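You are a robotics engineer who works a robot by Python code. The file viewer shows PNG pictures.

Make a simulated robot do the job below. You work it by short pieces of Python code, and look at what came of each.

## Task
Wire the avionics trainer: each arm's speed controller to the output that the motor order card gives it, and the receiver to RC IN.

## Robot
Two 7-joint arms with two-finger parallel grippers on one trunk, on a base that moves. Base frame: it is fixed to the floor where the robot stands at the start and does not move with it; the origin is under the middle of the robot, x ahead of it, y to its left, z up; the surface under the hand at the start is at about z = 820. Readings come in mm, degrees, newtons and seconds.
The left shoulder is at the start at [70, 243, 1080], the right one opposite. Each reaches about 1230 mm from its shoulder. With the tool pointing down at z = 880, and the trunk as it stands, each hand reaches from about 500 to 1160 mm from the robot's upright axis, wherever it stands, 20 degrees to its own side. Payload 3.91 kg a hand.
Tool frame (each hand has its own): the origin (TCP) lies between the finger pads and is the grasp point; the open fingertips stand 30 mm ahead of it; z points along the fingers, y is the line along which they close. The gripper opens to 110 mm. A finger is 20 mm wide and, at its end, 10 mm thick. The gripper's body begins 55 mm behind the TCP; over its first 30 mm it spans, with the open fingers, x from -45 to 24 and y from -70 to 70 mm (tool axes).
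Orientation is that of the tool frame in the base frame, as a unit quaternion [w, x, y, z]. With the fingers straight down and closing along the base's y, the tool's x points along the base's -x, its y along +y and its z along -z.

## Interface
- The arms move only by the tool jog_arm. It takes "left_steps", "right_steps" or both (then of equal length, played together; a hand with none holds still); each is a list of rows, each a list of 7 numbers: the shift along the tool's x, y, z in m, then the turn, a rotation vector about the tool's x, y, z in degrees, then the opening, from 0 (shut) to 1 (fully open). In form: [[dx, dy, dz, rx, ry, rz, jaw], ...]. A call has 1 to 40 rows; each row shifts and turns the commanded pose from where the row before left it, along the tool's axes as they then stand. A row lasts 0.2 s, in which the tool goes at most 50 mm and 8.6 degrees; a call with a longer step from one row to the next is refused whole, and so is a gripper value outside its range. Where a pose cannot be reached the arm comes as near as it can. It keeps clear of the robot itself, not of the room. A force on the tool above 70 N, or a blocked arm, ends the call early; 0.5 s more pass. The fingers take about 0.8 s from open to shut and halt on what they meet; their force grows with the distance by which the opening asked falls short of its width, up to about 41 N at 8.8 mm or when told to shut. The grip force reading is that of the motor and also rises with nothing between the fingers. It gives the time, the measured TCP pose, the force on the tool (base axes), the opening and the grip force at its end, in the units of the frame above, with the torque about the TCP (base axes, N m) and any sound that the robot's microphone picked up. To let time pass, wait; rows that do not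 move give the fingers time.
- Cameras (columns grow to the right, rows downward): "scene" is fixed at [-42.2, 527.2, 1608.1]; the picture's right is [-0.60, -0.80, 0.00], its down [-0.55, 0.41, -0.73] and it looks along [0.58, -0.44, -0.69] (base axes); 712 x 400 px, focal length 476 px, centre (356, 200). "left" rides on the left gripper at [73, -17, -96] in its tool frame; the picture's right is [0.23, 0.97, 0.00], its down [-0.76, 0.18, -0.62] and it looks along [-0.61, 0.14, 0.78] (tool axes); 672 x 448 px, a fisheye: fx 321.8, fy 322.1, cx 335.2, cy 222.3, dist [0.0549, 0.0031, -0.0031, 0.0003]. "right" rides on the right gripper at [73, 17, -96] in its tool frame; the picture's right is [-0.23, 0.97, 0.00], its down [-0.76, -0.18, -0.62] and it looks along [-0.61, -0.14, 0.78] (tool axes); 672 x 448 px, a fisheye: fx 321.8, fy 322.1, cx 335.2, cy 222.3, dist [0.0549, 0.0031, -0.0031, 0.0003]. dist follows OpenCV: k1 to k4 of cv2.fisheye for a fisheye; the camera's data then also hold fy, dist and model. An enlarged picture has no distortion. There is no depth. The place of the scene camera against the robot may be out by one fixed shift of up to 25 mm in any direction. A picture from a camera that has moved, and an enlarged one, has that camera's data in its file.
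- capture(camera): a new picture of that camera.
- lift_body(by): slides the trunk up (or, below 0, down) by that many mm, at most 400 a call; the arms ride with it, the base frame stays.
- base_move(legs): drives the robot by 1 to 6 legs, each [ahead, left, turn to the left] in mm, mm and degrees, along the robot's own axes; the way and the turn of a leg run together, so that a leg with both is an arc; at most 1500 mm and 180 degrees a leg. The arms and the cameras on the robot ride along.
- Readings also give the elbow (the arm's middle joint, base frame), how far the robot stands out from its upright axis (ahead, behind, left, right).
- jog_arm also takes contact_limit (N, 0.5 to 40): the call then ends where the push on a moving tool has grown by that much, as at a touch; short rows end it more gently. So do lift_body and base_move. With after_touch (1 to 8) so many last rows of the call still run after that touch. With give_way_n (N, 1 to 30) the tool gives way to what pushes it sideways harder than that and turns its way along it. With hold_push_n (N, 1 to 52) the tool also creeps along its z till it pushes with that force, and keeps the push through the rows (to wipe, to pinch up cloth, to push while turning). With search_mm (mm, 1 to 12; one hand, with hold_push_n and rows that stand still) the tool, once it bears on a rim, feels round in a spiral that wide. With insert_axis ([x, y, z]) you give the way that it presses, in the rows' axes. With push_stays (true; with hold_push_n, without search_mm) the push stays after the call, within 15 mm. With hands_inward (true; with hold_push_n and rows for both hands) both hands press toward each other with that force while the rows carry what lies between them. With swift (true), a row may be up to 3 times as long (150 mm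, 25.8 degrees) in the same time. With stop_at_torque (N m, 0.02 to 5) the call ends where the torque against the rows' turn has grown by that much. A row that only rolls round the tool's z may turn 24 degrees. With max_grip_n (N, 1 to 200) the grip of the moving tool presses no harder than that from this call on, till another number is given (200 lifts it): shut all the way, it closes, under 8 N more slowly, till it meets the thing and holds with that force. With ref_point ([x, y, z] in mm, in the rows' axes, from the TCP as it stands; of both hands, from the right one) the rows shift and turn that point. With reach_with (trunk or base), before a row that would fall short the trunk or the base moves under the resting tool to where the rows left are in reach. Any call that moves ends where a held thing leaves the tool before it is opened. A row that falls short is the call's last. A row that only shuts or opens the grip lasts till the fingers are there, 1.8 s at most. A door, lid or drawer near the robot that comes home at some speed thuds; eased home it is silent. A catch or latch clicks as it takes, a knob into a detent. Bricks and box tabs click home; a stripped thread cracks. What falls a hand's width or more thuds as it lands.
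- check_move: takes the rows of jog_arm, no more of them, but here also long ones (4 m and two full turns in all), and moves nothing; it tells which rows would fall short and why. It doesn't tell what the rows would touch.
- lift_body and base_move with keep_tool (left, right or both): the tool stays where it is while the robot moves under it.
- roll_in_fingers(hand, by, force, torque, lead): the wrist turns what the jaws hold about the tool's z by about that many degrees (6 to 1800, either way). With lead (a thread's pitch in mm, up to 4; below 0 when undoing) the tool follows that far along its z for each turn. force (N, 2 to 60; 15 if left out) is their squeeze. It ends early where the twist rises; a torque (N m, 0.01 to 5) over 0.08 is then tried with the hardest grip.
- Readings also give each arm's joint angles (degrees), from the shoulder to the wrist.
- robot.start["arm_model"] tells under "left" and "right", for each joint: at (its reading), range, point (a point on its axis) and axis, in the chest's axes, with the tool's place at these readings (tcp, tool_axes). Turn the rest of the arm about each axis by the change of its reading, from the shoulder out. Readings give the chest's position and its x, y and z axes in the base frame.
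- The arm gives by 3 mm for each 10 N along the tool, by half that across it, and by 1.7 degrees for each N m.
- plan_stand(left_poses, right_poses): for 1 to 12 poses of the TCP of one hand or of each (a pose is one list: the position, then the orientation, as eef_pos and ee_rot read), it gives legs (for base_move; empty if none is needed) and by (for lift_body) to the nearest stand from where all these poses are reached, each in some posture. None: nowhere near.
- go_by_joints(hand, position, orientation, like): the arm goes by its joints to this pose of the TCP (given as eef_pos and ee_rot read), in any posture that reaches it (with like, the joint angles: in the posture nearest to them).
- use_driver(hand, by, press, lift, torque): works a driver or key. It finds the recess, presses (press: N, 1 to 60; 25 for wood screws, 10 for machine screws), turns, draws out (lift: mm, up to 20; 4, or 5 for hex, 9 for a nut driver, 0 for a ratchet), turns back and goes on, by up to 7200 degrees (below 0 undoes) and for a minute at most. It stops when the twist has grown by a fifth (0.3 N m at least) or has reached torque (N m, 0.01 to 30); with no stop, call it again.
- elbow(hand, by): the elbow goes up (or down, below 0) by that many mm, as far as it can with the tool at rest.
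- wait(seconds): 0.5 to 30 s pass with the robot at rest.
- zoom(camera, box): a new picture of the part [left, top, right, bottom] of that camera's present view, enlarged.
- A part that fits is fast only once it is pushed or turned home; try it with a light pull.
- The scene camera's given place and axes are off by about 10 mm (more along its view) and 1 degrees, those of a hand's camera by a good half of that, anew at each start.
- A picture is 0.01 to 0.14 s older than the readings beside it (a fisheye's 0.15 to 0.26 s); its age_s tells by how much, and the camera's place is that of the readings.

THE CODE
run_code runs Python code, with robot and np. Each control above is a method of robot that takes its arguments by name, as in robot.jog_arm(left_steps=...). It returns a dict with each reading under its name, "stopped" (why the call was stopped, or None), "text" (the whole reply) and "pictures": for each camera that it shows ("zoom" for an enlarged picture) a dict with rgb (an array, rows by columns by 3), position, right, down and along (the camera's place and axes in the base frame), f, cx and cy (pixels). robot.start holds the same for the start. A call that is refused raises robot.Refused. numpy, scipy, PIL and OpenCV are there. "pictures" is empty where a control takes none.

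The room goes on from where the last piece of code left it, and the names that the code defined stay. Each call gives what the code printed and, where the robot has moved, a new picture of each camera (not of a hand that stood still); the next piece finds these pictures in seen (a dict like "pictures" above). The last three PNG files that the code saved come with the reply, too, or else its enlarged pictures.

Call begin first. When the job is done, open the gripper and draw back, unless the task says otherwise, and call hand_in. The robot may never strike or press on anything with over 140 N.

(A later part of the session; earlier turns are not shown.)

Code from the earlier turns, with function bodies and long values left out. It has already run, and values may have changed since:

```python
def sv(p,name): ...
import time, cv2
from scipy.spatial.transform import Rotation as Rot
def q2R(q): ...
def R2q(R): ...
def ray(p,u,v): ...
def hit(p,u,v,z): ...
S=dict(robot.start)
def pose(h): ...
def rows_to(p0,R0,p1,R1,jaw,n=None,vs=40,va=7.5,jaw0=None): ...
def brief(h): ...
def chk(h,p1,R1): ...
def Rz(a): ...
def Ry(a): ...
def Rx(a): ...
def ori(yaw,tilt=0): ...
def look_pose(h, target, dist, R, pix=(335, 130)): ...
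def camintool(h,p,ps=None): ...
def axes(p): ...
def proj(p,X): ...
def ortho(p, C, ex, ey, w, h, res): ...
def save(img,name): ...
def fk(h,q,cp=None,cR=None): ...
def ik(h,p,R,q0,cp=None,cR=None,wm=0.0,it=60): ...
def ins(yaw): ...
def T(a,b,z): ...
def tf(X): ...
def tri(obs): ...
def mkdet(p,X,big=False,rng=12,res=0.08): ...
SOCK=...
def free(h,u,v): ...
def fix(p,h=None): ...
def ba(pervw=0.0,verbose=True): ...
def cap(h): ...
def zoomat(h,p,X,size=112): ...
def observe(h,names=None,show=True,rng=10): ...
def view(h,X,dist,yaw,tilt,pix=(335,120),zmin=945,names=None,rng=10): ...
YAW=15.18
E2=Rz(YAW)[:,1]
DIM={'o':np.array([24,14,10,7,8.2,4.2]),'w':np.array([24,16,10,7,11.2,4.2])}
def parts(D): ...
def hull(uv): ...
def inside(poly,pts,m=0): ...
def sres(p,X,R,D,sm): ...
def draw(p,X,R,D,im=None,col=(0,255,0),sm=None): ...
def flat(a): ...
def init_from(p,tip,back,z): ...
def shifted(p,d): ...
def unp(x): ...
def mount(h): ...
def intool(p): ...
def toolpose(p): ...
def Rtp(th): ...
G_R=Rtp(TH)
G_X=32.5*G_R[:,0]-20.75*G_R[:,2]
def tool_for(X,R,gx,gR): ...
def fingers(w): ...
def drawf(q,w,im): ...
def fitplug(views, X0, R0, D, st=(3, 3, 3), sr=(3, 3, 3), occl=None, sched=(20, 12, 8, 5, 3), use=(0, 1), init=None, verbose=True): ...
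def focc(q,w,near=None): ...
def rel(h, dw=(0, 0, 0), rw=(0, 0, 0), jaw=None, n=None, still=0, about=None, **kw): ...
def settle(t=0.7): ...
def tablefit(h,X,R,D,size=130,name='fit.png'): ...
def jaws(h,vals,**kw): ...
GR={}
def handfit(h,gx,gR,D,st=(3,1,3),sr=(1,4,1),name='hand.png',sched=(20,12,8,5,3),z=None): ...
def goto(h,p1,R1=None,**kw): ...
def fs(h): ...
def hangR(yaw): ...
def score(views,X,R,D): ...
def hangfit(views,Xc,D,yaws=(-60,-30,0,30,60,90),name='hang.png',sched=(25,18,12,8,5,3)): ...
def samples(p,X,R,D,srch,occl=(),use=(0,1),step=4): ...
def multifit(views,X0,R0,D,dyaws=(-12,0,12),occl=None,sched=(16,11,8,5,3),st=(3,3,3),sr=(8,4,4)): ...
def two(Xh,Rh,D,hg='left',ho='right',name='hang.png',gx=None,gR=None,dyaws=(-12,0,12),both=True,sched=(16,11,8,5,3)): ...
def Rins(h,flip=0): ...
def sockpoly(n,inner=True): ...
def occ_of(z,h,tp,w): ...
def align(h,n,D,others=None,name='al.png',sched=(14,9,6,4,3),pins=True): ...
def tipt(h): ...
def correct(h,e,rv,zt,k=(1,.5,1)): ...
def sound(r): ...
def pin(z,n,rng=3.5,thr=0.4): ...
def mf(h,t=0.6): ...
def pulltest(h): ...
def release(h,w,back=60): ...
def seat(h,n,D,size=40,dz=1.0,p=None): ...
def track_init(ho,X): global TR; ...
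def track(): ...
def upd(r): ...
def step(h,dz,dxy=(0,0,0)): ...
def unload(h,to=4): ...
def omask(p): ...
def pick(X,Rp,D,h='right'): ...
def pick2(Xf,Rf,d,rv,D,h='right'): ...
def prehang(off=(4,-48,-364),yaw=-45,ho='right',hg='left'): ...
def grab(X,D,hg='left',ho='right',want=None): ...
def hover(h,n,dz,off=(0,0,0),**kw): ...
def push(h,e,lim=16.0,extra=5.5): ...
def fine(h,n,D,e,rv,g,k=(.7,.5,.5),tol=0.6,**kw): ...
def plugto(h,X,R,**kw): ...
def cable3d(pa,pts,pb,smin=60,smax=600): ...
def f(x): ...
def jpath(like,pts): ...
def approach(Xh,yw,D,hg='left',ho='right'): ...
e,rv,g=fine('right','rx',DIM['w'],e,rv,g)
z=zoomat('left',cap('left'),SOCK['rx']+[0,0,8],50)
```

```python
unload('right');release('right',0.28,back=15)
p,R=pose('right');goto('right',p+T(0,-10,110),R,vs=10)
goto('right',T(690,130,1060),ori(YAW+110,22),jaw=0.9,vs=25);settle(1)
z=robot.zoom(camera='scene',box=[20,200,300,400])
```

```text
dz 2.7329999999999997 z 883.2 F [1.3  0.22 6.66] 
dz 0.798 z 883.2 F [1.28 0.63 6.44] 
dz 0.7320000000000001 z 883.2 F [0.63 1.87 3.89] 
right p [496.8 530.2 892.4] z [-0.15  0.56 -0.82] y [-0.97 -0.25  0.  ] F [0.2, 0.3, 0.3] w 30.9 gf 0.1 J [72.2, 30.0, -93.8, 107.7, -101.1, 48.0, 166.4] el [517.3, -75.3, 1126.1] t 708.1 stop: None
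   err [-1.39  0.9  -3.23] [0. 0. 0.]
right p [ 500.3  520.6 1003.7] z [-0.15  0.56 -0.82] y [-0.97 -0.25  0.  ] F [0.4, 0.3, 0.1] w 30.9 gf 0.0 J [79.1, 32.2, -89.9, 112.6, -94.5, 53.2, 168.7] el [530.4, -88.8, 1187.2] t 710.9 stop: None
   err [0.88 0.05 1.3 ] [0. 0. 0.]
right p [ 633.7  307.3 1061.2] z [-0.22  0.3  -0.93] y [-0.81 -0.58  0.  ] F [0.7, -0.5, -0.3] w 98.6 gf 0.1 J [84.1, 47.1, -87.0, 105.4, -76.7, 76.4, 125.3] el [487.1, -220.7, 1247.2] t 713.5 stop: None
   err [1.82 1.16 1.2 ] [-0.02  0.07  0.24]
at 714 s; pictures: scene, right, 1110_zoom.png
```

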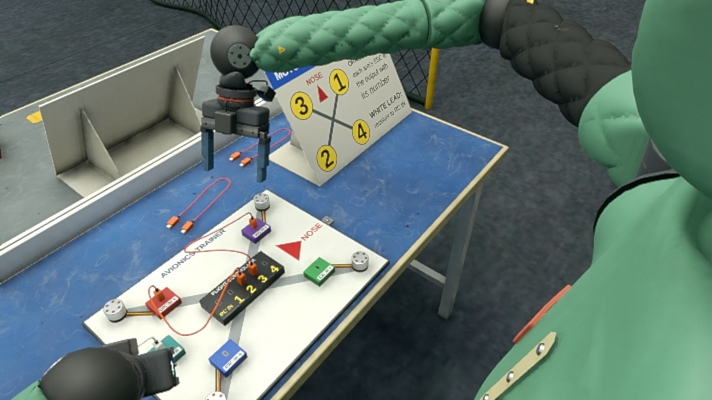

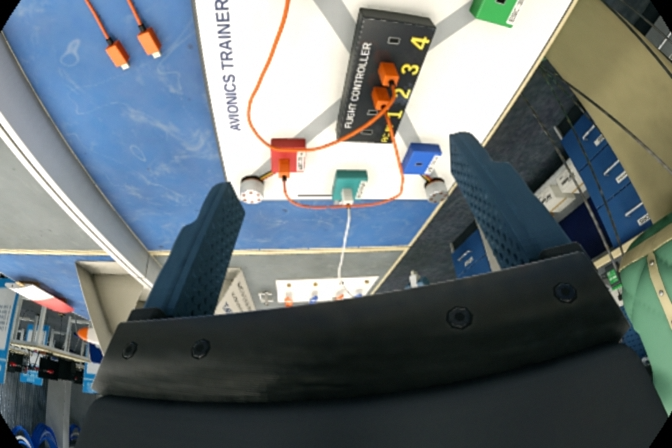

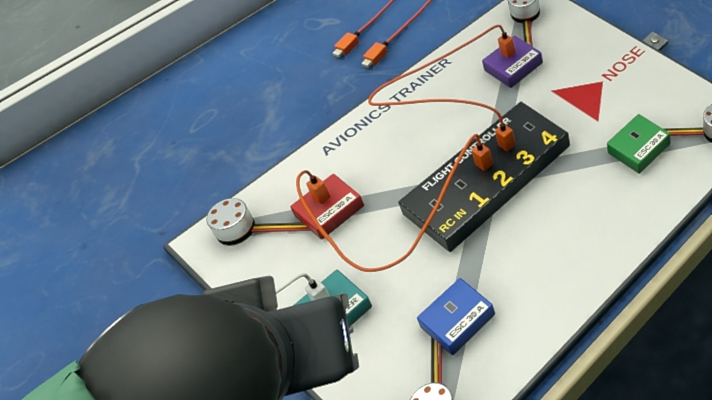

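```python
goto('right',T(660,60,1080),ori(YAW+100,30),vs=25)
plugto('left',T(590,430,1060),ori(YAW-35,30),vs=12,va=4)
plugto('left',T(710,370,1050),ori(YAW-25,20),vs=10,va=4)
plugto('left',T(680,300,990),ori(YAW-15,20),vs=10,va=4);settle(1)
zr=zoomat('right',cap('right'),T(660,370,930),190);save(zr['rgb'],'r.png')
```

```text
right p [ 622.1  230.2 1080. ] z [-0.21  0.45 -0.87] y [-0.91 -0.43  0.  ] F [-0.1, -1.3, -1.0] w 98.6 gf 0.1 J [81.6, 57.8, -83.4, 110.9, -71.7, 71.0, 128.6] el [425.5, -308.6, 1245.9] t 716.0 stop: None
   err [ 0.84 -0.53  0.  ] [-0.04  0.11 -0.03]
left p [ 447.7  576.3 1093.1] z [ 0.47 -0.17 -0.87] y [0.34 0.94 0.  ] F [-0.4, 0.0, 0.7] w 10.8 gf 37.8 J [95.1, 59.4, -98.8, 134.3, 67.2, -63.2, 46.2] el [68.9, 1017.4, 1308.2] t 719.4 stop: None
   err [-1.58  3.43 -0.09] [0.22 0.31 0.07]
left p [ 588.4  543.4 1082.4] z [ 0.34 -0.06 -0.94] y [0.17 0.98 0.  ] F [-0.1, 1.0, 0.3] w 10.8 gf 37.2 J [96.0, 43.1, -98.3, 114.5, 76.2, -70.6, 49.7] el [202.1, 942.6, 1314.9] t 723.0 stop: None
   err [ 2.26 -0.62 -1.72] [ 0.22 -0.25 -0.15]
left p [ 573.7  467.3 1026.8] z [ 0.34 -0.   -0.94] y [ 0.  1. -0.] F [0.0, 0.3, -0.1] w 10.8 gf 37.5 J [91.9, 35.7, -100.0, 115.7, 68.3, -73.4, 69.6] el [258.0, 900.7, 1291.0] t 725.5 stop: None
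   err [-1.67 -0.91  2.68] [-0.23  0.19 -0.22]
at 726 s; pictures: scene, right, left, r.png
```

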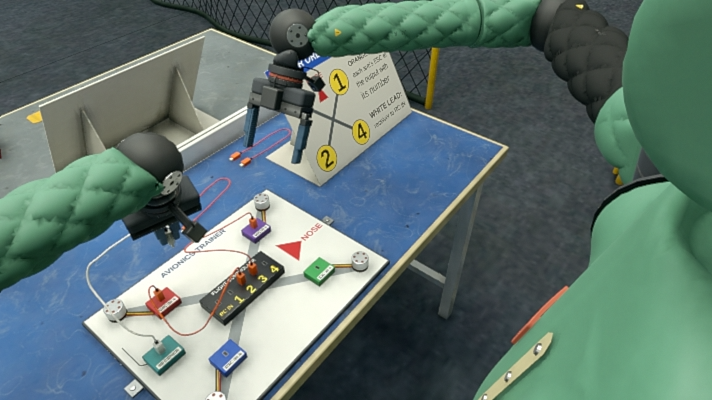

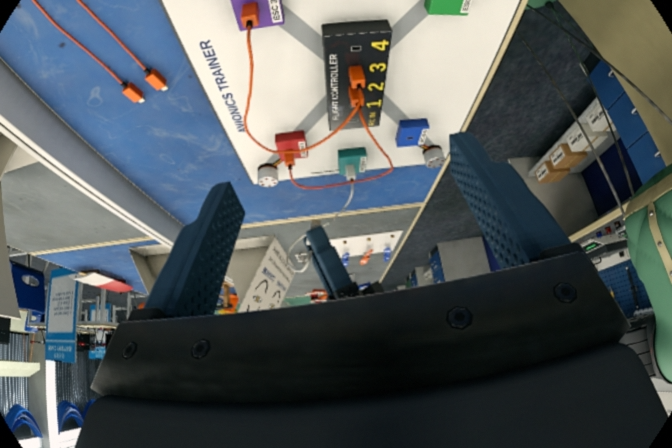

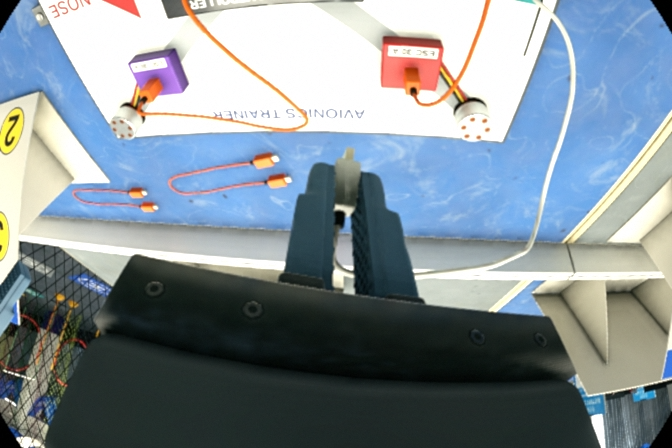

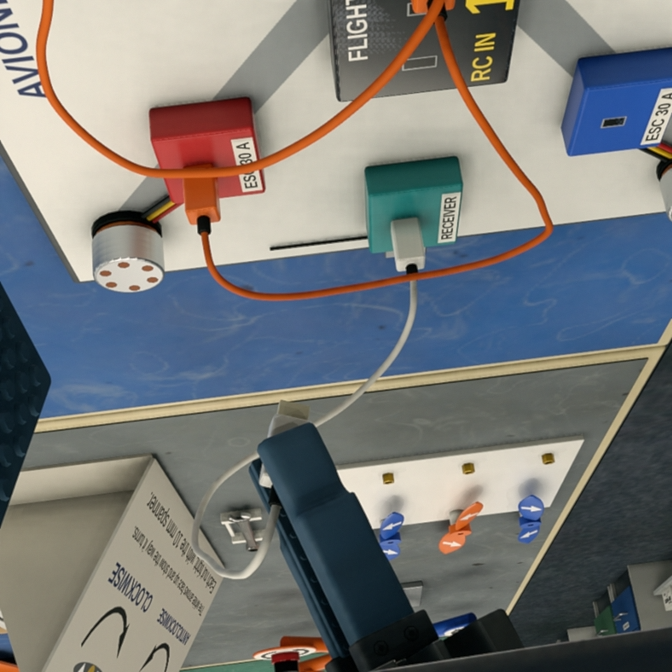

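```python
plugto('left',T(650,288,945),ori(YAW-5,25),vs=8,va=3)
hover('left','rc',50,(14,0),vs=6,va=3)
hover('left','rc',18,(4,0),vs=5,contact_limit=4.0)
goto('right',T(735,125,1030),ori(YAW+120,22),jaw=0.9,vs=15)
goto('right',T(735,125,985),ori(YAW+120,22),vs=10);settle()
def align(h,n,D,others=None,name='al.png',sched=(14,9,6,4,3),pins=True,st=(2,2,2)):
    ho='left' if h=='right' else 'right'
    p=cap(h);t,Rt=toolpose(p);gx,gR=GR[h];X0=t+Rt@gx;R0=Rt@gR
    C=SOCK[n]+[0,0,max(8,(X0[2]-SOCK[n][2])/2+4)]
    z=zoomat(h,p,C,112)
    if pins: z=pin(z,n)
    t,Rt=toolpose(z);X0=t+Rt@gx;views=[z];w=S[h+'_gripper_width']+1
    for o in ([ho] if others is None else others):
        zz=zoomat(o,cap(o),C,64 if o!='scene' else 36)
        views.append(pin(zz,n) if pins else zz)
    occ=[occ_of(v,h,(t,Rt),w) for v in views]
    best=None
    dray=(X0-z['position'])/np.linalg.norm(X0-z['position'])
    for dd in (0,2.5,-2.5,5):
        X,R,sm=fitplug(views,X0+dd*dray,R0,D,st=st,sr=(1,1.5,1.5),occl=occ,sched=sched,verbose=False)
        sc=[int((abs(sres(v,X,R,D,s))<0.8).sum()) for v,s in zip(views,sm)]
        if best is None or sum(sc)>sum(best[0]): best=(sc,X,R,sm)
    sc,X,R,sm=best;print('inliers',sc,[len(s) for s in sm])
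    ims=[]
    for v,s in zip(views,sm):
        im=draw(v,X,R,D,sm=s)
        cv2.polylines(im,[np.round(proj(v,sockpoly(n))*16).astype(np.int32)],True,(0,255,255),1,cv2.LINE_AA,4)
        if im.shape[0]!=672: im=cv2.resize(im,None,fx=672/im.shape[0],fy=672/im.shape[0])
        ims.append(im)
    save(np.hstack(ims),name)
    tip=X+7*R[:,0];Rg=max([hangR(0),hangR(180)],key=lambda Q:Q[:,1]@R[:,1]);rv=np.degrees(Rot.from_matrix(Rg@R.T).as_rotvec())
    g=(Rt.T@(X-t),Rt.T@R)
    print('tip-socket (e1,e2,z)',tf(tip-SOCK[n]),'turn needed (e1,e2,z)',tf(rv),'in tool',g[0],'theta %.1f'%np.degrees(np.arctan2(g[1][0,0],g[1][2,0])))
    return tip-SOCK[n],rv,g
e,rv,g=align('left','rc',DIM['w'])
```

```text
left p [546.3 448.4 977.1] z [ 0.42  0.07 -0.9 ] y [-0.17  0.99 -0.  ] F [-0.2, 0.1, -0.2] w 10.8 gf 37.2 J [88.7, 33.7, -103.2, 119.7, 55.6, -76.1, 88.0] el [271.8, 888.5, 1262.5] t 728.4 stop: None
   err [-0.27  0.57 -1.68] [-0.04 -0.29 -0.32]
left p [524.2 438.9 938.4] z [ 0.55  0.14 -0.82] y [-0.26  0.97 -0.01] F [0.5, 0.0, -0.1] w 10.8 gf 37.0 J [85.2, 32.5, -106.4, 123.4, 40.3, -80.3, 100.9] el [275.6, 878.8, 1227.4] t 730.6 stop: None
   err [0.8  1.22 2.19] [-0.25  0.02 -0.01]
left p [513.3 434.  904.8] z [ 0.54  0.14 -0.83] y [-0.26  0.97 -0.01] F [-0.2, 0.5, -0.6] w 10.8 gf 37.5 J [83.1, 31.7, -108.2, 123.2, 37.4, -80.3, 102.6] el [281.1, 873.6, 1204.2] t 732.8 stop: None
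   err [-0.45 -1.06  0.59] [-0.08  0.41  0.06]
right p [ 675.9  312.5 1031.3] z [-0.26  0.26 -0.93] y [-0.71 -0.71 -0.  ] F [-0.4, -0.1, -0.7] w 98.6 gf 0.1 J [82.2, 43.5, -85.3, 97.6, -76.0, 81.0, 111.9] el [496.3, -190.4, 1220.9] t 735.5 stop: None
   err [-0.72 -0.6   1.3 ] [-0.   -0.04 -0.11]
right p [678.3 313.3 983.9] z [-0.26  0.26 -0.93] y [-0.71 -0.71 -0.  ] F [-0.5, -1.2, -0.6] w 98.6 gf 0.0 J [79.3, 43.0, -86.4, 96.5, -78.2, 78.5, 110.6] el [497.7, -188.7, 1198.8] t 736.9 stop: None
   err [ 1.68  0.2  -1.1 ] [-0.   -0.04 -0.11]
pin left rc shift [-0.69  0.06 -0.85] score 0.57
pin right rc shift [-0.62 -0.65  0.01] score 0.93
inliers [49, 25] [65, 32]
tip-socket (e1,e2,z) [ 5.09 -1.76 10.15] turn needed (e1,e2,z) [-0.32 -0.09  0.59] in tool [ 8.22 -0.15 35.49] theta 34.2
at 738 s; pictures: scene, right, left, al.png
```

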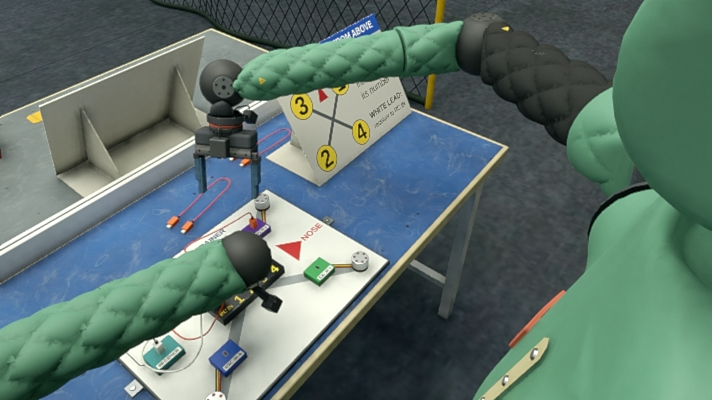

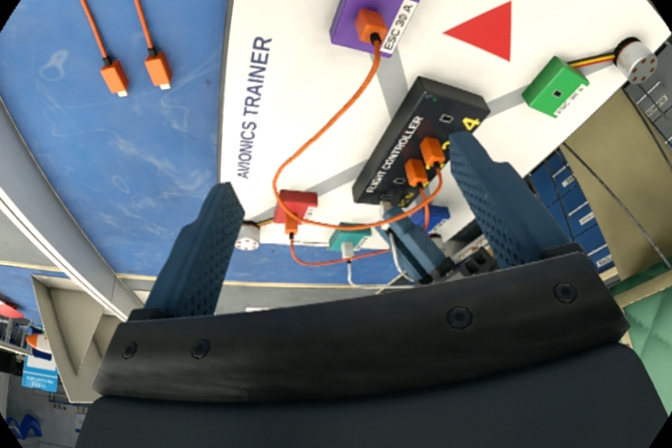

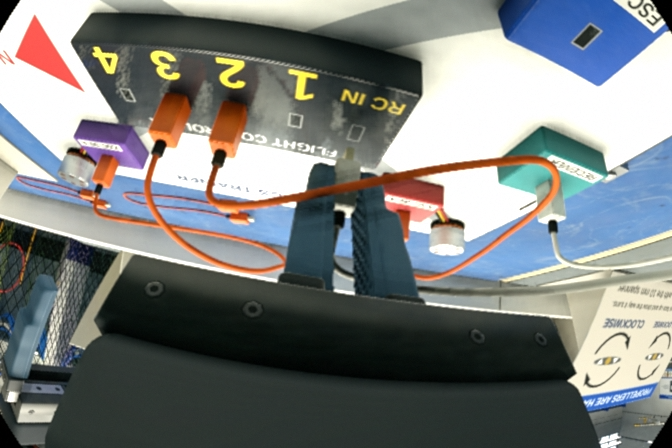

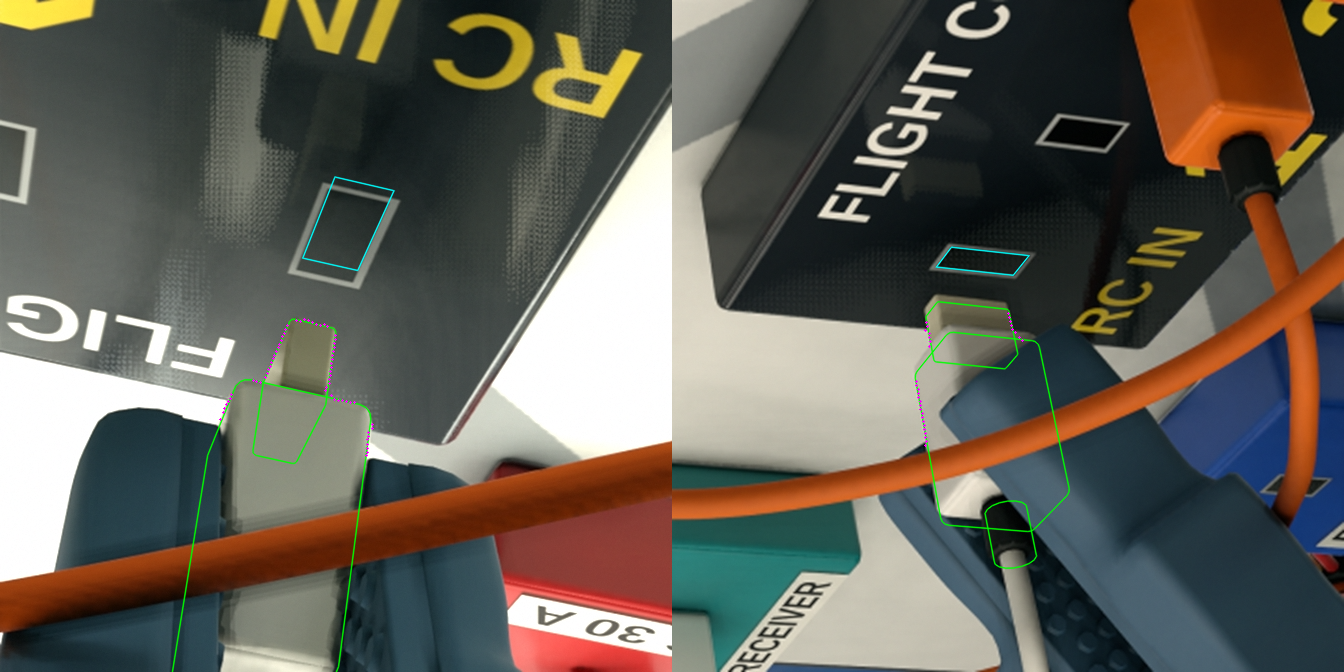

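```python
def pin(z,n,rng=7,thr=0.45):
    Xd,sc,im=mkdet(z,SOCK[n],n in('rc','rx'),rng)
    d=Xd-z['position'];d/=np.linalg.norm(d);e=SOCK[n]-Xd;e=e-d*(d@e)
    q=dict(z)
    if sc>thr: q['position']=z['position']+e
    print('pin',z['cam'],n,'shift',e,'score %.2f'%sc)
    return q
e,rv,g=align('left','rc',DIM['w'])
```

```text
pin left rc shift [-1.35  0.09 -1.71] score 0.90
pin right rc shift [-0.62 -0.65  0.01] score 0.93
inliers [42, 58] [66, 61]
tip-socket (e1,e2,z) [ 4.98 -1.45  8.79] turn needed (e1,e2,z) [-0.63 -0.02  0.76] in tool [ 8.07 -0.08 36.18] theta 34.1
at 738 s; pictures: al.png
```

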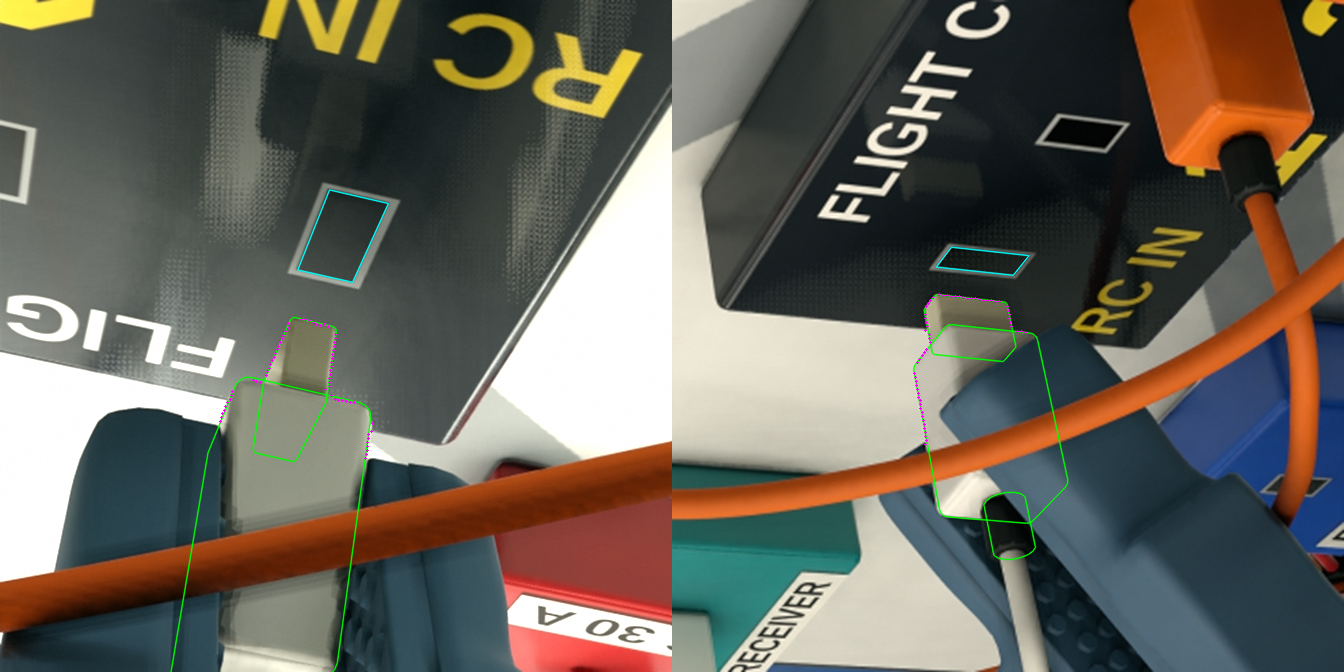

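```python
e,rv,g=fine('left','rc',DIM['w'],e,rv,g,k=(.5,.5,.5))
if np.hypot(*e[:2])<0.7: ok=push('left',e)
z=zoomat('right',cap('right'),SOCK['rc']+[0,0,8],50);save(z['rgb'],'zl.png')
```

```text
pin left rc shift [-0.14  0.88  0.36] score 0.76
pin right rc shift [-0.62 -0.66 -0.01] score 0.71
inliers [33, 58] [55, 60]
tip-socket (e1,e2,z) [-0.14 -0.07  3.27] turn needed (e1,e2,z) [-1.13 -0.15  0.19] in tool [ 8.03 -0.1  36.21] theta 34.6
  >> heard: snap
push stopped in row 20 (left hand): the force on the tool changed by as much as was asked; the commanded pose now lies on the row's line, as far along as the tool got [(745.0, 'heard: snap')] sank 10.6 of 10.3 F [-1.34  0.11  0.67]
dz -1.2 z 887.7 F [0.1  2.54 3.47] 
dz -1.2 z 887.7 F [-1.29  1.16  6.04] 
dz -1.2 z 887.7 F [-1.68  1.3   8.83] 
dz -1.2 z 887.6 F [-1.56  1.62 11.32] 
dz -1.2 z 887.6 F [-1.85  1.42 13.51]
at 751 s; pictures: scene, left, al.png, zl.png
```

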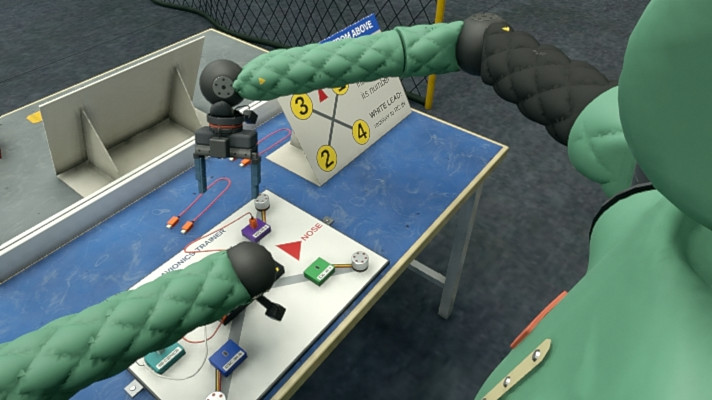

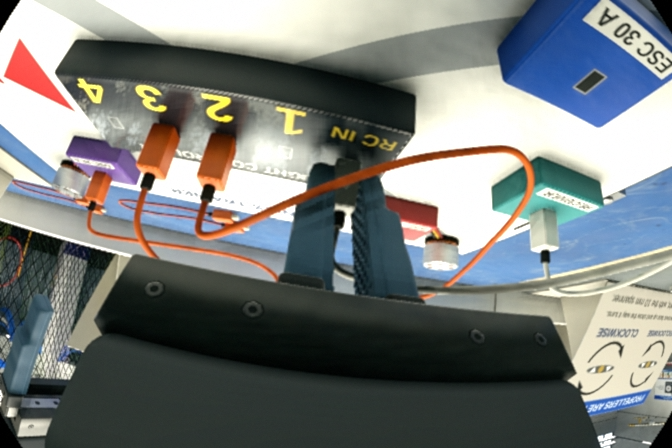

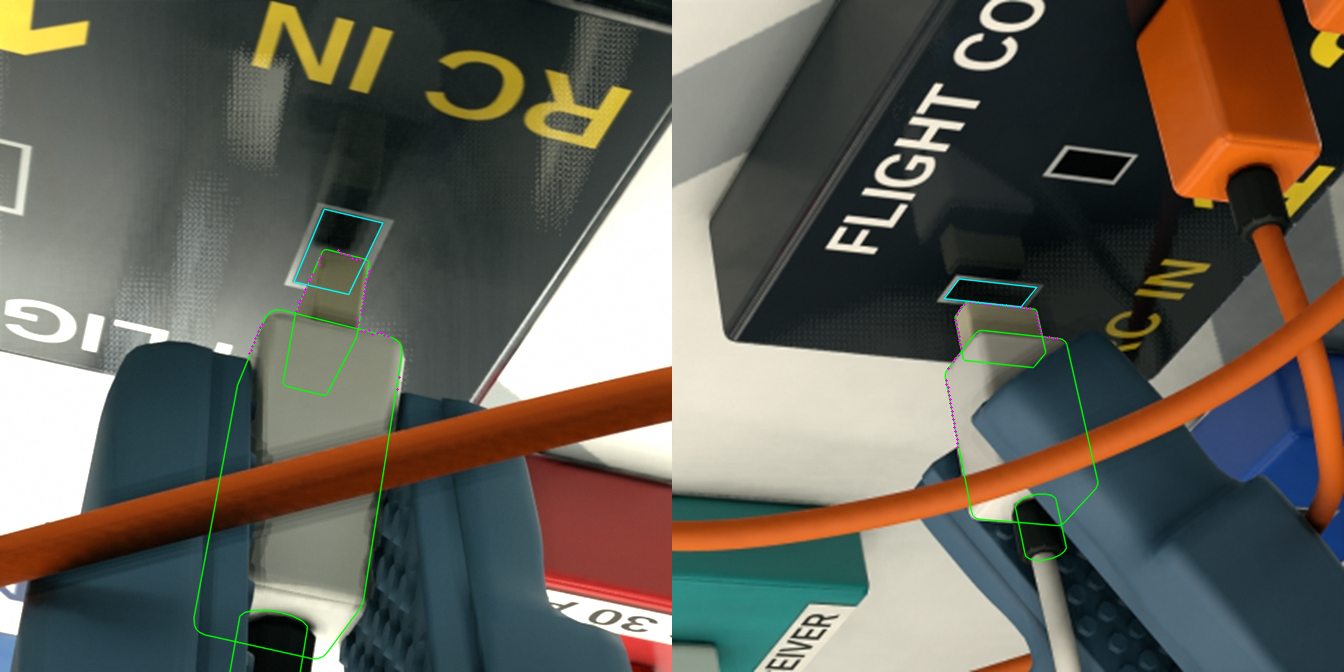

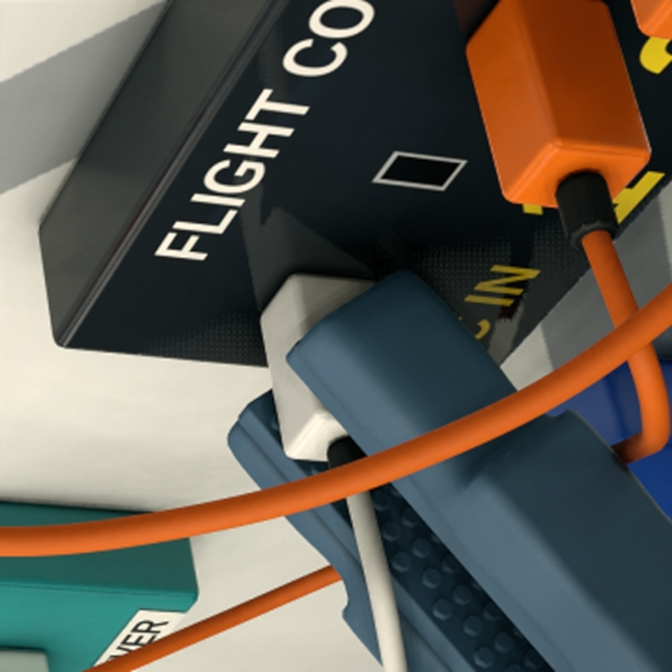

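```python
unload('left');release('left',0.19,back=80)
p,R=pose('left');goto('left',p+T(-20,0,80),R,vs=10)
goto('left',T(500,540,1120),ori(YAW-55,15),jaw=0.8,vs=25)
goto('right',T(680,100,1100),ori(YAW+100,25),vs=20);settle(1)
z=robot.zoom(camera='scene',box=[80,180,330,400])
```

```text
dz 2.991 z 887.6 F [-2.    0.77  5.79] 
dz 0.6 z 887.7 F [-1.55  0.59  3.1 ] 
left p [462.2 422.8 951.2] z [ 0.54  0.14 -0.83] y [-0.27  0.96 -0.01] F [0.5, 0.2, 0.1] w 21.4 gf 0.0 J [83.8, 32.5, -105.6, 130.6, 39.3, -86.9, 105.6] el [277.1, 878.2, 1217.9] t 757.4 stop: None
   err [-1.23  0.56 -1.87] [ 0.03  0.   -0.11]
left p [ 442.9  416.9 1031.6] z [ 0.54  0.14 -0.83] y [-0.27  0.96 -0.01] F [-0.1, -0.5, 0.9] w 21.4 gf 0.0 J [89.6, 33.0, -100.5, 135.5, 48.4, -91.3, 105.9] el [277.8, 880.9, 1263.6] t 759.6 stop: None
   err [ 0.   -0.66  0.4 ] [0. 0. 0.]
left p [ 341.5  652.8 1120. ] z [ 0.2  -0.17 -0.96] y [0.64 0.76 0.  ] F [-0.5, -0.7, -0.4] w 87.5 gf 0.1 J [102.0, 72.3, -99.4, 138.1, 90.5, -73.5, 11.1] el [-52.8, 1043.3, 1315.8] t 762.9 stop: None
   err [0.35 0.72 0.  ] [-0.12 -0.25 -0.3 ]
right p [ 630.3  272.3 1100.4] z [-0.18  0.38 -0.91] y [-0.91 -0.42  0.01] F [-0.2, 0.2, 0.0] w 98.6 gf 0.0 J [83.1, 52.2, -81.6, 109.1, -75.6, 76.2, 134.5] el [458.4, -265.5, 1245.9] t 765.3 stop: None
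   err [ 0.21 -2.27  0.4 ] [-0.13  0.29 -0.18]
at 766 s; pictures: scene, right, left, 1181_zoom.png
```

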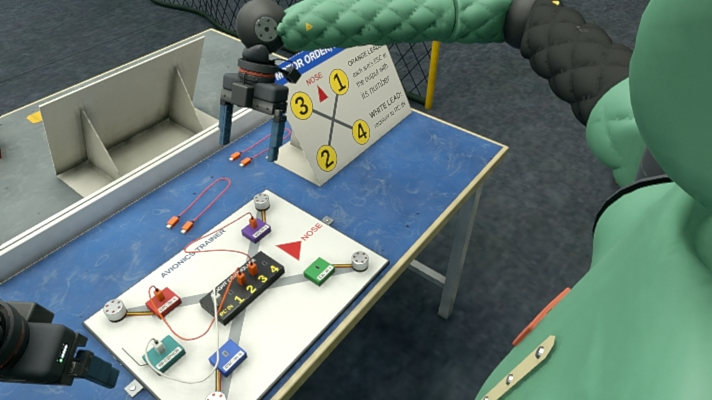

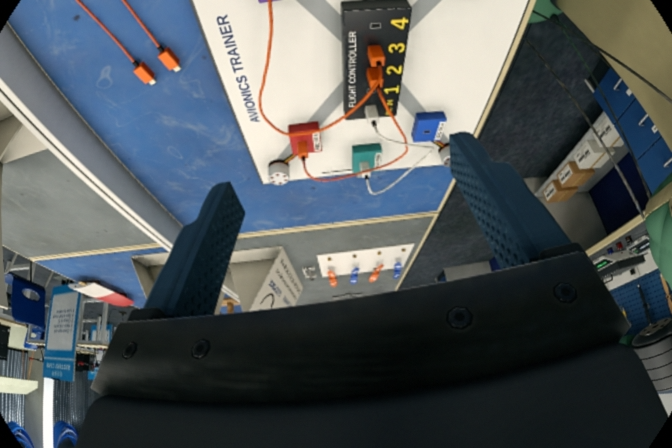

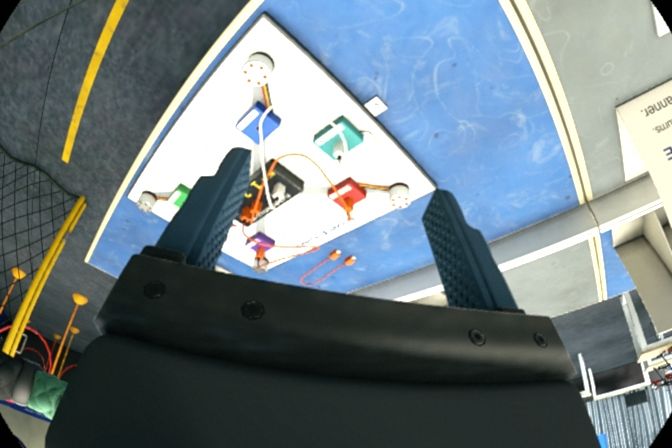

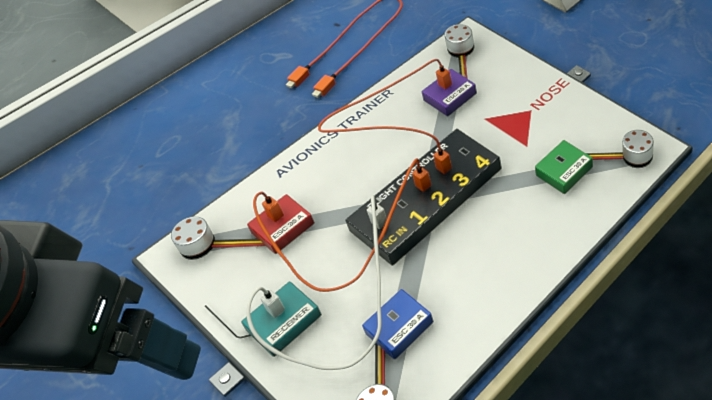

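```python
goto('right',T(720,160,1100),ori(YAW+140,5),jaw=0.3)
goto('right',T(800,200,1080),ori(YAW-150,0))
L1=T(875,197,825.75)
def dgrasp(th):
    R=Rtp(th);c=np.array([10,0,30.]);uc=c@R[:,2];ac=c@R[:,0]
    ctr=0 if th==90 else ac-4.5
    return (ctr+12)*R[:,0]+(uc-1.3+5.75)*R[:,2],R
gx,gR=dgrasp(90);p,R=tool_for(L1,Rz(YAW+102),gx,gR);print(tf(p),gx)
goto('right',p+[0,0,80],R,vs=25);settle()
pc=cap('right');z=zoomat('right',pc,L1-10*E2,140)
```

```text
right p [ 652.5  343.1 1100.1] z [-0.08  0.04 -1.  ] y [-0.42 -0.91  0.  ] F [-0.5, 0.3, -0.7] w 32.9 gf 0.0 J [89.0, 38.8, -87.2, 102.4, -85.9, 90.8, 103.1] el [520.2, -148.6, 1277.7] t 768.0 stop: None
   err [-0.48  0.15  0.1 ] [-0.05 -0.06  0.09]
right p [ 719.4  402.3 1079.3] z [ 0.01 -0.   -1.  ] y [ 0.71 -0.71  0.01] F [-0.3, 0.4, 0.9] w 32.9 gf 0.1 J [88.1, 30.6, -88.3, 90.4, -92.2, 90.4, 29.4] el [537.8, -72.8, 1273.4] t 770.3 stop: None
   err [-0.32 -0.2  -0.7 ] [-0.12 -0.3  -0.05]
[877.49 185.26 851.3 ] [12.    0.   25.55]
right p [798.  409.3 932.5] z [-0.01  0.   -1.  ] y [ 0.89  0.46 -0.01] F [0.2, 0.0, 0.5] w 32.9 gf 0.1 J [81.4, 25.3, -92.1, 74.2, -95.7, 82.0, -53.1] el [545.5, -28.8, 1199.4] t 772.9 stop: None
   err [-0.37  0.73  1.2 ] [0.14 0.45 0.15]
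at 774 s; pictures: scene, right, 1191_zoom.png
```

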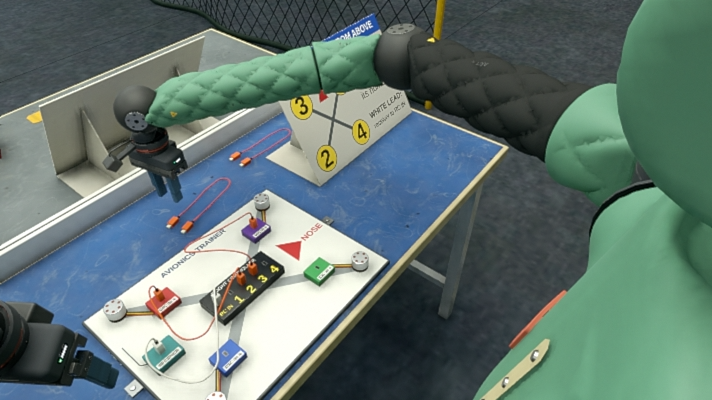

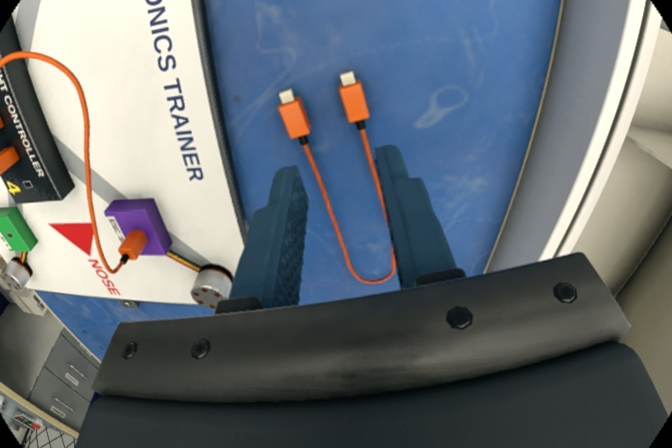

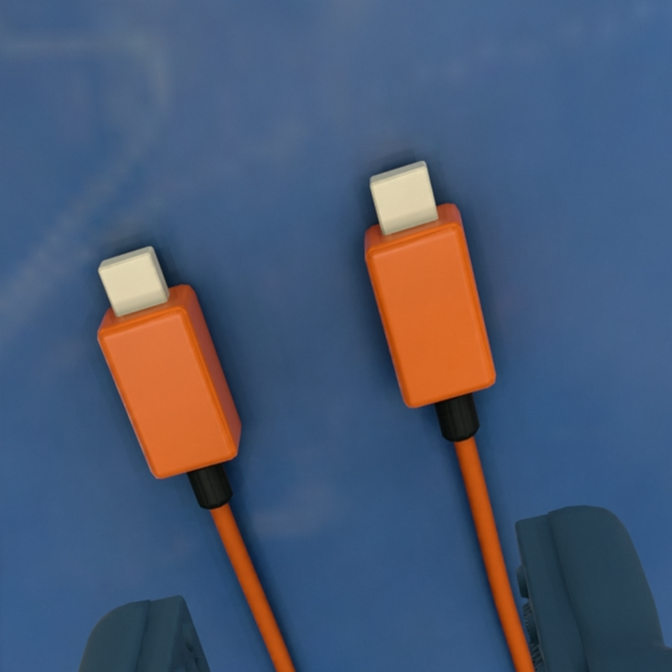

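```python
def tablefit(h,X,R,D,size=130,name='fit.png',g=None):
    gx,gR=g or (G_X,G_R)
    z=zoomat(h,cap(h),X-10*R[:,0],size)
    Xf,Rf,sm=fitplug([z],X,R,D,st=(5,5,2),sr=(.5,.5,5),occl=[focc(intool(z),S[h+'_gripper_width'])])
    save(drawf(intool(z),S[h+'_gripper_width'],draw(z,Xf,Rf,D,sm=sm[0])),name)
    t,Rt=toolpose(z);p,Rg=tool_for(Xf,Rf,gx,gR)
    d=p-t;rv=np.degrees(Rot.from_matrix(Rg@Rt.T).as_rotvec())
    print('plug',tf(Xf),'move needed',d,rv)
    return Xf,Rf,d,rv
X0,a0=init_from(z,(398,170),(463,438),827);X0[2]=825.75
X,R_,sm=fitplug([z],X0,Rz(a0),DIM['o'],st=(4,4,1),sr=(.5,.5,5));print(tf(X),a0-YAW)
p,R=tool_for(X,R_,gx,gR);goto('right',p+[0,0,18],R,vs=15);settle()
Xf,Rf,d,rv=tablefit('right',X,R_,DIM['o'],g=(gx,gR))
r=rel('right',d+[0,0,.7],rv,n=10,contact_limit=3.0);print(r['stopped']);settle(.5)
jaws('right',[0.24,0.19,0.12,0,0,0,0]);brief('right')
assert 11.5<S['right_gripper_width']<14.5
p0,R0=pose('right');rel('right',[0,0,12])
p,R=tool_for(T(935,280,825.75),Rz(YAW+93),gx,gR)
goto('right',p+[0,0,12],R,vs=10)
r=goto('right',p+[0,0,-1.0],R,vs=2,contact_limit=3.0);settle(.5)
jaws('right',[.05,.1,.15,.2,.25,.3,.3,.3]);rel('right',[0,0,70]);settle()
```

```text
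fit dx [-0.16  0.19  0.7   0.09 -0.07  0.19] sd [0.14 0.04 0.49 0.43 0.48 0.19] n [134] med 0.29
[885.54 206.65 826.45] 104.600391514155
right p [807.  420.9 869.3] z [-0.  0. -1.] y [ 0.87  0.5  -0.  ] F [-0.3, 0.3, 0.5] w 32.9 gf 0.0 J [78.1, 22.4, -93.3, 68.9, -97.7, 78.4, -57.6] el [540.8, 0.9, 1170.3] t 775.1 stop: None
   err [ 0.43 -0.02 -0.69] [0.1  0.09 0.03]
fit dx [-0.46  0.86  0.16 -0.84 -0.3   0.02] sd [0.15 0.05 0.35 0.3  0.42 0.11] n [196] med 0.34
plug [884.83 205.99 826.61] move needed [ -2.48   0.09 -17.78] [ 0.7  -0.58 -0.09]
None
right p [806.7 418.7 853.4] z [ 0.01  0.01 -1.  ] y [0.87 0.5  0.02] F [-0.7, 0.1, 0.4] w 12.9 gf 36.6 J [77.2, 22.6, -93.7, 69.3, -99.0, 76.6, -57.0] el [537.0, -4.4, 1164.4] t 781.5 stop: None
right p [833.7 504.7 864. ] z [ 0.  0. -1.] y [0.95 0.31 0.  ] F [0.7, -0.1, 0.1] w 12.9 gf 36.9 J [77.7, 11.5, -92.3, 54.1, -97.3, 78.6, -49.7] el [534.4, 104.7, 1162.5] t 784.3 stop: None
   err [0.9  1.04 0.7 ] [-0.  -0.  -0.2]
right p [833.1 504.  853.1] z [ 0.  0. -1.] y [0.95 0.31 0.  ] F [-0.1, -0.5, 0.8] w 12.9 gf 36.3 J [77.1, 11.4, -92.5, 53.7, -97.5, 78.0, -49.9] el [534.7, 102.6, 1157.8] t 786.2 stop: stopped in row 7 (right hand): the force on the tool changed by as much as was asked; the commanded pose now lies on the row's line, as far along as the tool got
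   err [0.3  0.34 2.8 ] [-0.  -0.  -0.2]
at 791 s; pictures: scene, right, fit.png
```

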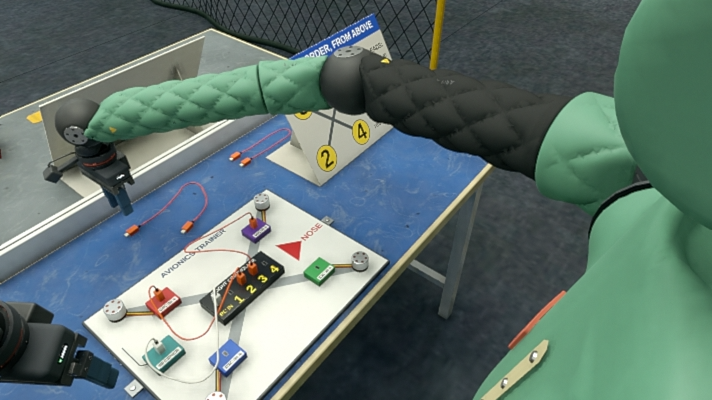

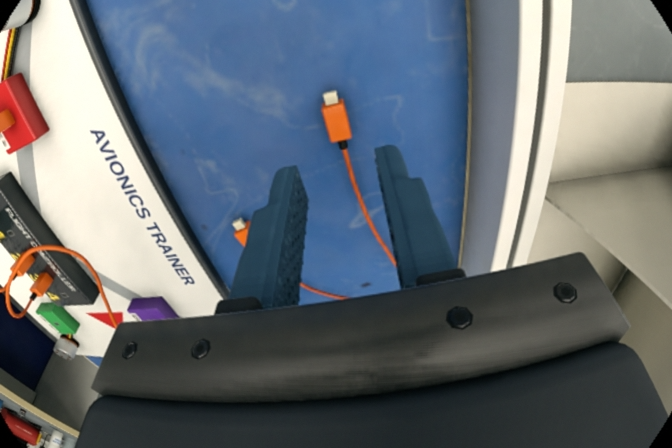

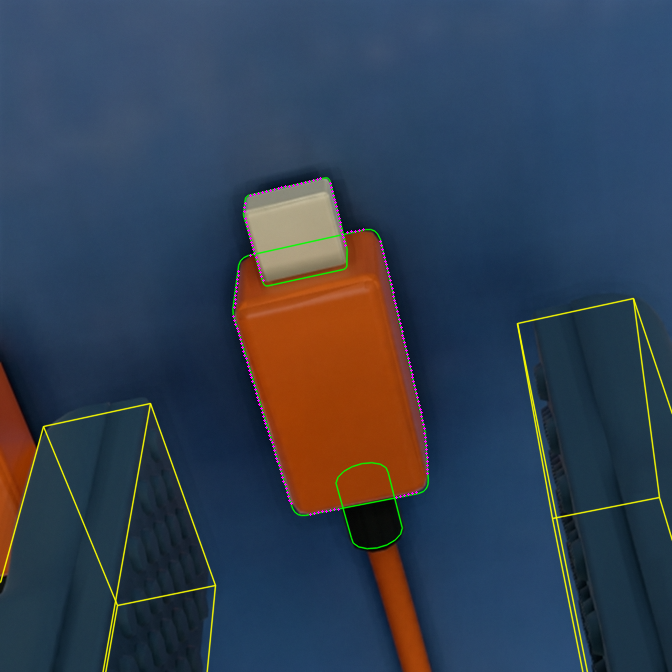

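```python
Xf,Rf,d,rv=tablefit('right',T(935,280,825.75),Rz(YAW+93),DIM['o'])
hd=np.degrees(np.arctan2(Rf[1,0],Rf[0,0]));print(hd-YAW);Xf[2]=825.75
goto('right',T(935,240,930),ori(YAW-87,-40),vs=15,va=4)
st=pick(Xf,Rz(hd),DIM['o'])
```

```text
fit dx [-0.51 -0.99  0.36 -0.43 -0.09  0.08] sd [0.16 0.05 0.49 0.33 0.47 0.14] n [146] med 0.19
plug [936.01 279.54 826.11] move needed [  5.96 -19.13 -76.63] [52.5  16.83  0.4 ]
93.08471133472722
right p [838.5 477.1 931.3] z [-0.2   0.61 -0.77] y [ 0.95  0.31 -0.  ] F [0.6, 0.2, 0.1] w 33.0 gf 0.0 J [69.4, 22.3, -72.0, 60.8, -76.0, 68.9, -65.0] el [521.3, -6.5, 1106.5] t 793.6 stop: None
   err [-1.03  0.64  1.3 ] [-0.14 -0.03 -0.09]
right p [841.1 484.1 885.1] z [-0.26  0.78 -0.57] y [ 0.95  0.32 -0.  ] F [0.2, 0.9, 1.0] w 33.0 gf 0.1 J [62.1, 19.9, -63.9, 54.3, -66.4, 67.0, -78.1] el [503.9, 8.1, 1049.0] t 795.2 stop: None
   err [ 0.76  0.08 -1.4 ] [0.36 0.27 0.19]
fit dx [ 0.08 -0.4   0.47 -0.19  0.12  0.  ] sd [0.15 0.05 0.38 0.31 0.44 0.14] n [151] med 0.16
plug [936.4  279.65 826.22] move needed [  0.08   1.17 -38.42] [-0.29 -0.43 -0.16]
fit dx [-1.05 -0.39  0.45 -0.42  0.19 -0.04] sd [0.11 0.04 0.25 0.28 0.38 0.12] n [181] med 0.21
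plug [936.84 278.63 826.67] move needed [-0.58 -0.48 -9.55] [-0.09 -0.5  -0.21]
at 798 s; pictures: scene, right, fit.png
```

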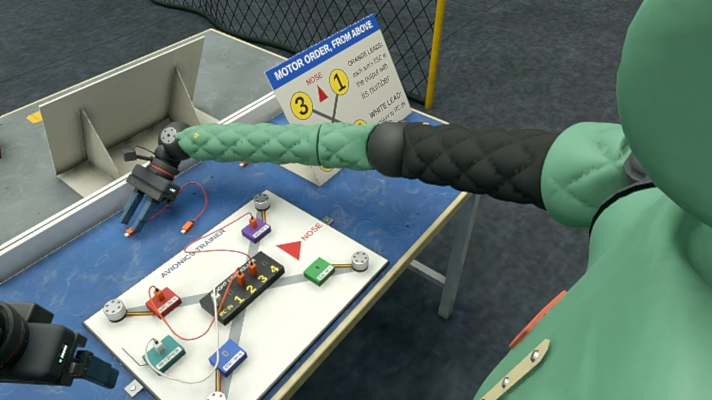

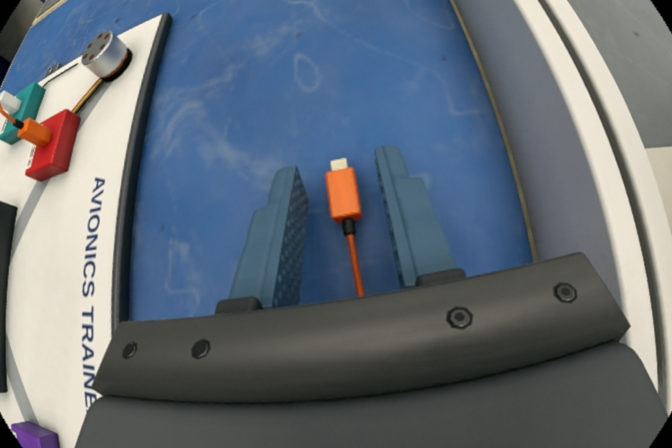

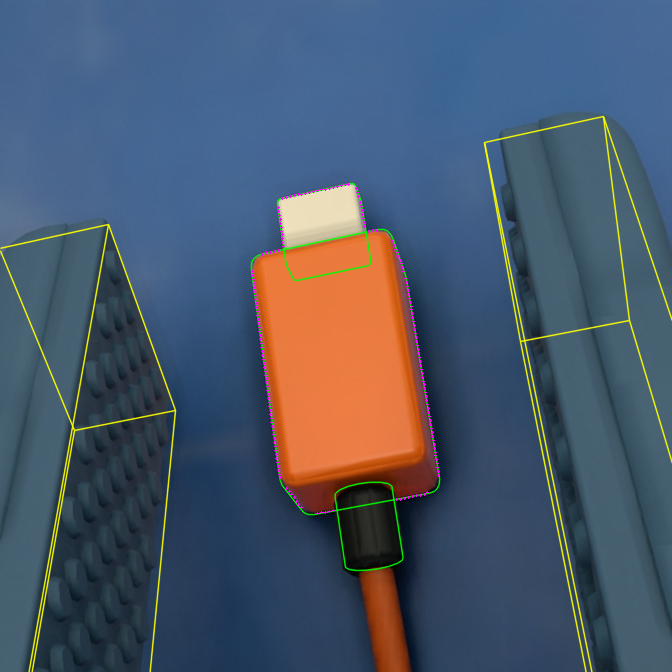

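```python
assert np.linalg.norm(st[2][:2])<4 and -13<st[2][2]<-6
pick2(*st,DIM['o'])
goto('right',T(905,250,1000),ori(YAW-90,-30),vs=15,va=3)
goto('right',T(870,250,1130),ori(YAW-90,-15),vs=12,va=3)
goto('right',T(850,240,1250),ori(YAW-90,-10),vs=8,va=3)
settle(2)
```

```text
None
fit dx [ 0.17  0.15  0.04  0.08  0.05 -0.02] sd [0.12 0.03 0.24 0.27 0.36 0.1 ] n [193] med 0.19
plug [936.69 278.79 826.71] move needed [0.19 0.14 1.29] [-0.15  0.15  0.29]
None
fit dx [ 0.35 -0.15 -1.01  0.04  0.09  0.08] sd [0.12 0.03 0.23 0.26 0.37 0.1 ] n [192] med 0.15
plug [936.83 279.14 825.69] move needed [0.4  0.52 0.21] [-0.13  0.22  0.29]
right p [840.8 483.4 848.3] z [-0.25  0.78 -0.58] y [0.95 0.31 0.01] F [-0.1, 0.6, -0.1] w 12.6 gf 37.2 J [60.7, 18.7, -64.2, 51.6, -67.1, 65.9, -80.7] el [495.4, 19.6, 1037.9] t 804.2 stop: None
right p [839.8 484.7 872.8] z [-0.25  0.78 -0.58] y [0.95 0.31 0.01] F [0.0, 0.2, -0.1] w 12.6 gf 36.2 J [61.7, 19.6, -64.2, 53.7, -67.2, 66.1, -78.5] el [500.1, 12.0, 1046.1] t 806.1 stop: None
fit dx [ 0.86 -0.5  -0.74  0.95 -0.45  0.39] sd [0.13 0.04 0.25 0.41 0.5  0.14] n [100] med 0.17
in tool [ 1.53  0.5  39.65] a [ 0.58  -0.007  0.815] theta 35.5
right p [808.1 479.2 999.4] z [-0.13  0.48 -0.87] y [0.96 0.27 0.  ] F [-0.7, 0.2, -0.4] w 12.6 gf 36.9 J [75.5, 25.1, -76.5, 71.4, -82.8, 71.6, -49.7] el [532.8, -28.3, 1161.1] t 808.9 stop: None
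   err [ 0.14  0.95 -0.6 ] [-0.03 -0.26  0.23]
right p [ 774.1  465.9 1130.5] z [-0.07  0.25 -0.97] y [ 0.97  0.26 -0.  ] F [0.3, 0.1, 0.2] w 12.6 gf 36.7 J [88.2, 25.7, -81.5, 78.2, -84.1, 85.1, -38.3] el [545.6, -29.1, 1261.9] t 811.8 stop: None
   err [-0.08 -3.19  0.5 ] [0.07 0.14 0.01]
right p [ 756.7  457.2 1250.2] z [-0.04  0.17 -0.98] y [0.96 0.26 0.01] F [-0.7, 1.4, 0.1] w 12.6 gf 36.4 J [95.3, 25.2, -80.5, 79.2, -82.3, 93.6, -35.2] el [544.2, -26.9, 1337.7] t 815.5 stop: None
   err [-0.8  3.   0.2] [ 0.12 -0.42  0.03]
at 817 s; pictures: scene, right, fit.png, hand.png
```

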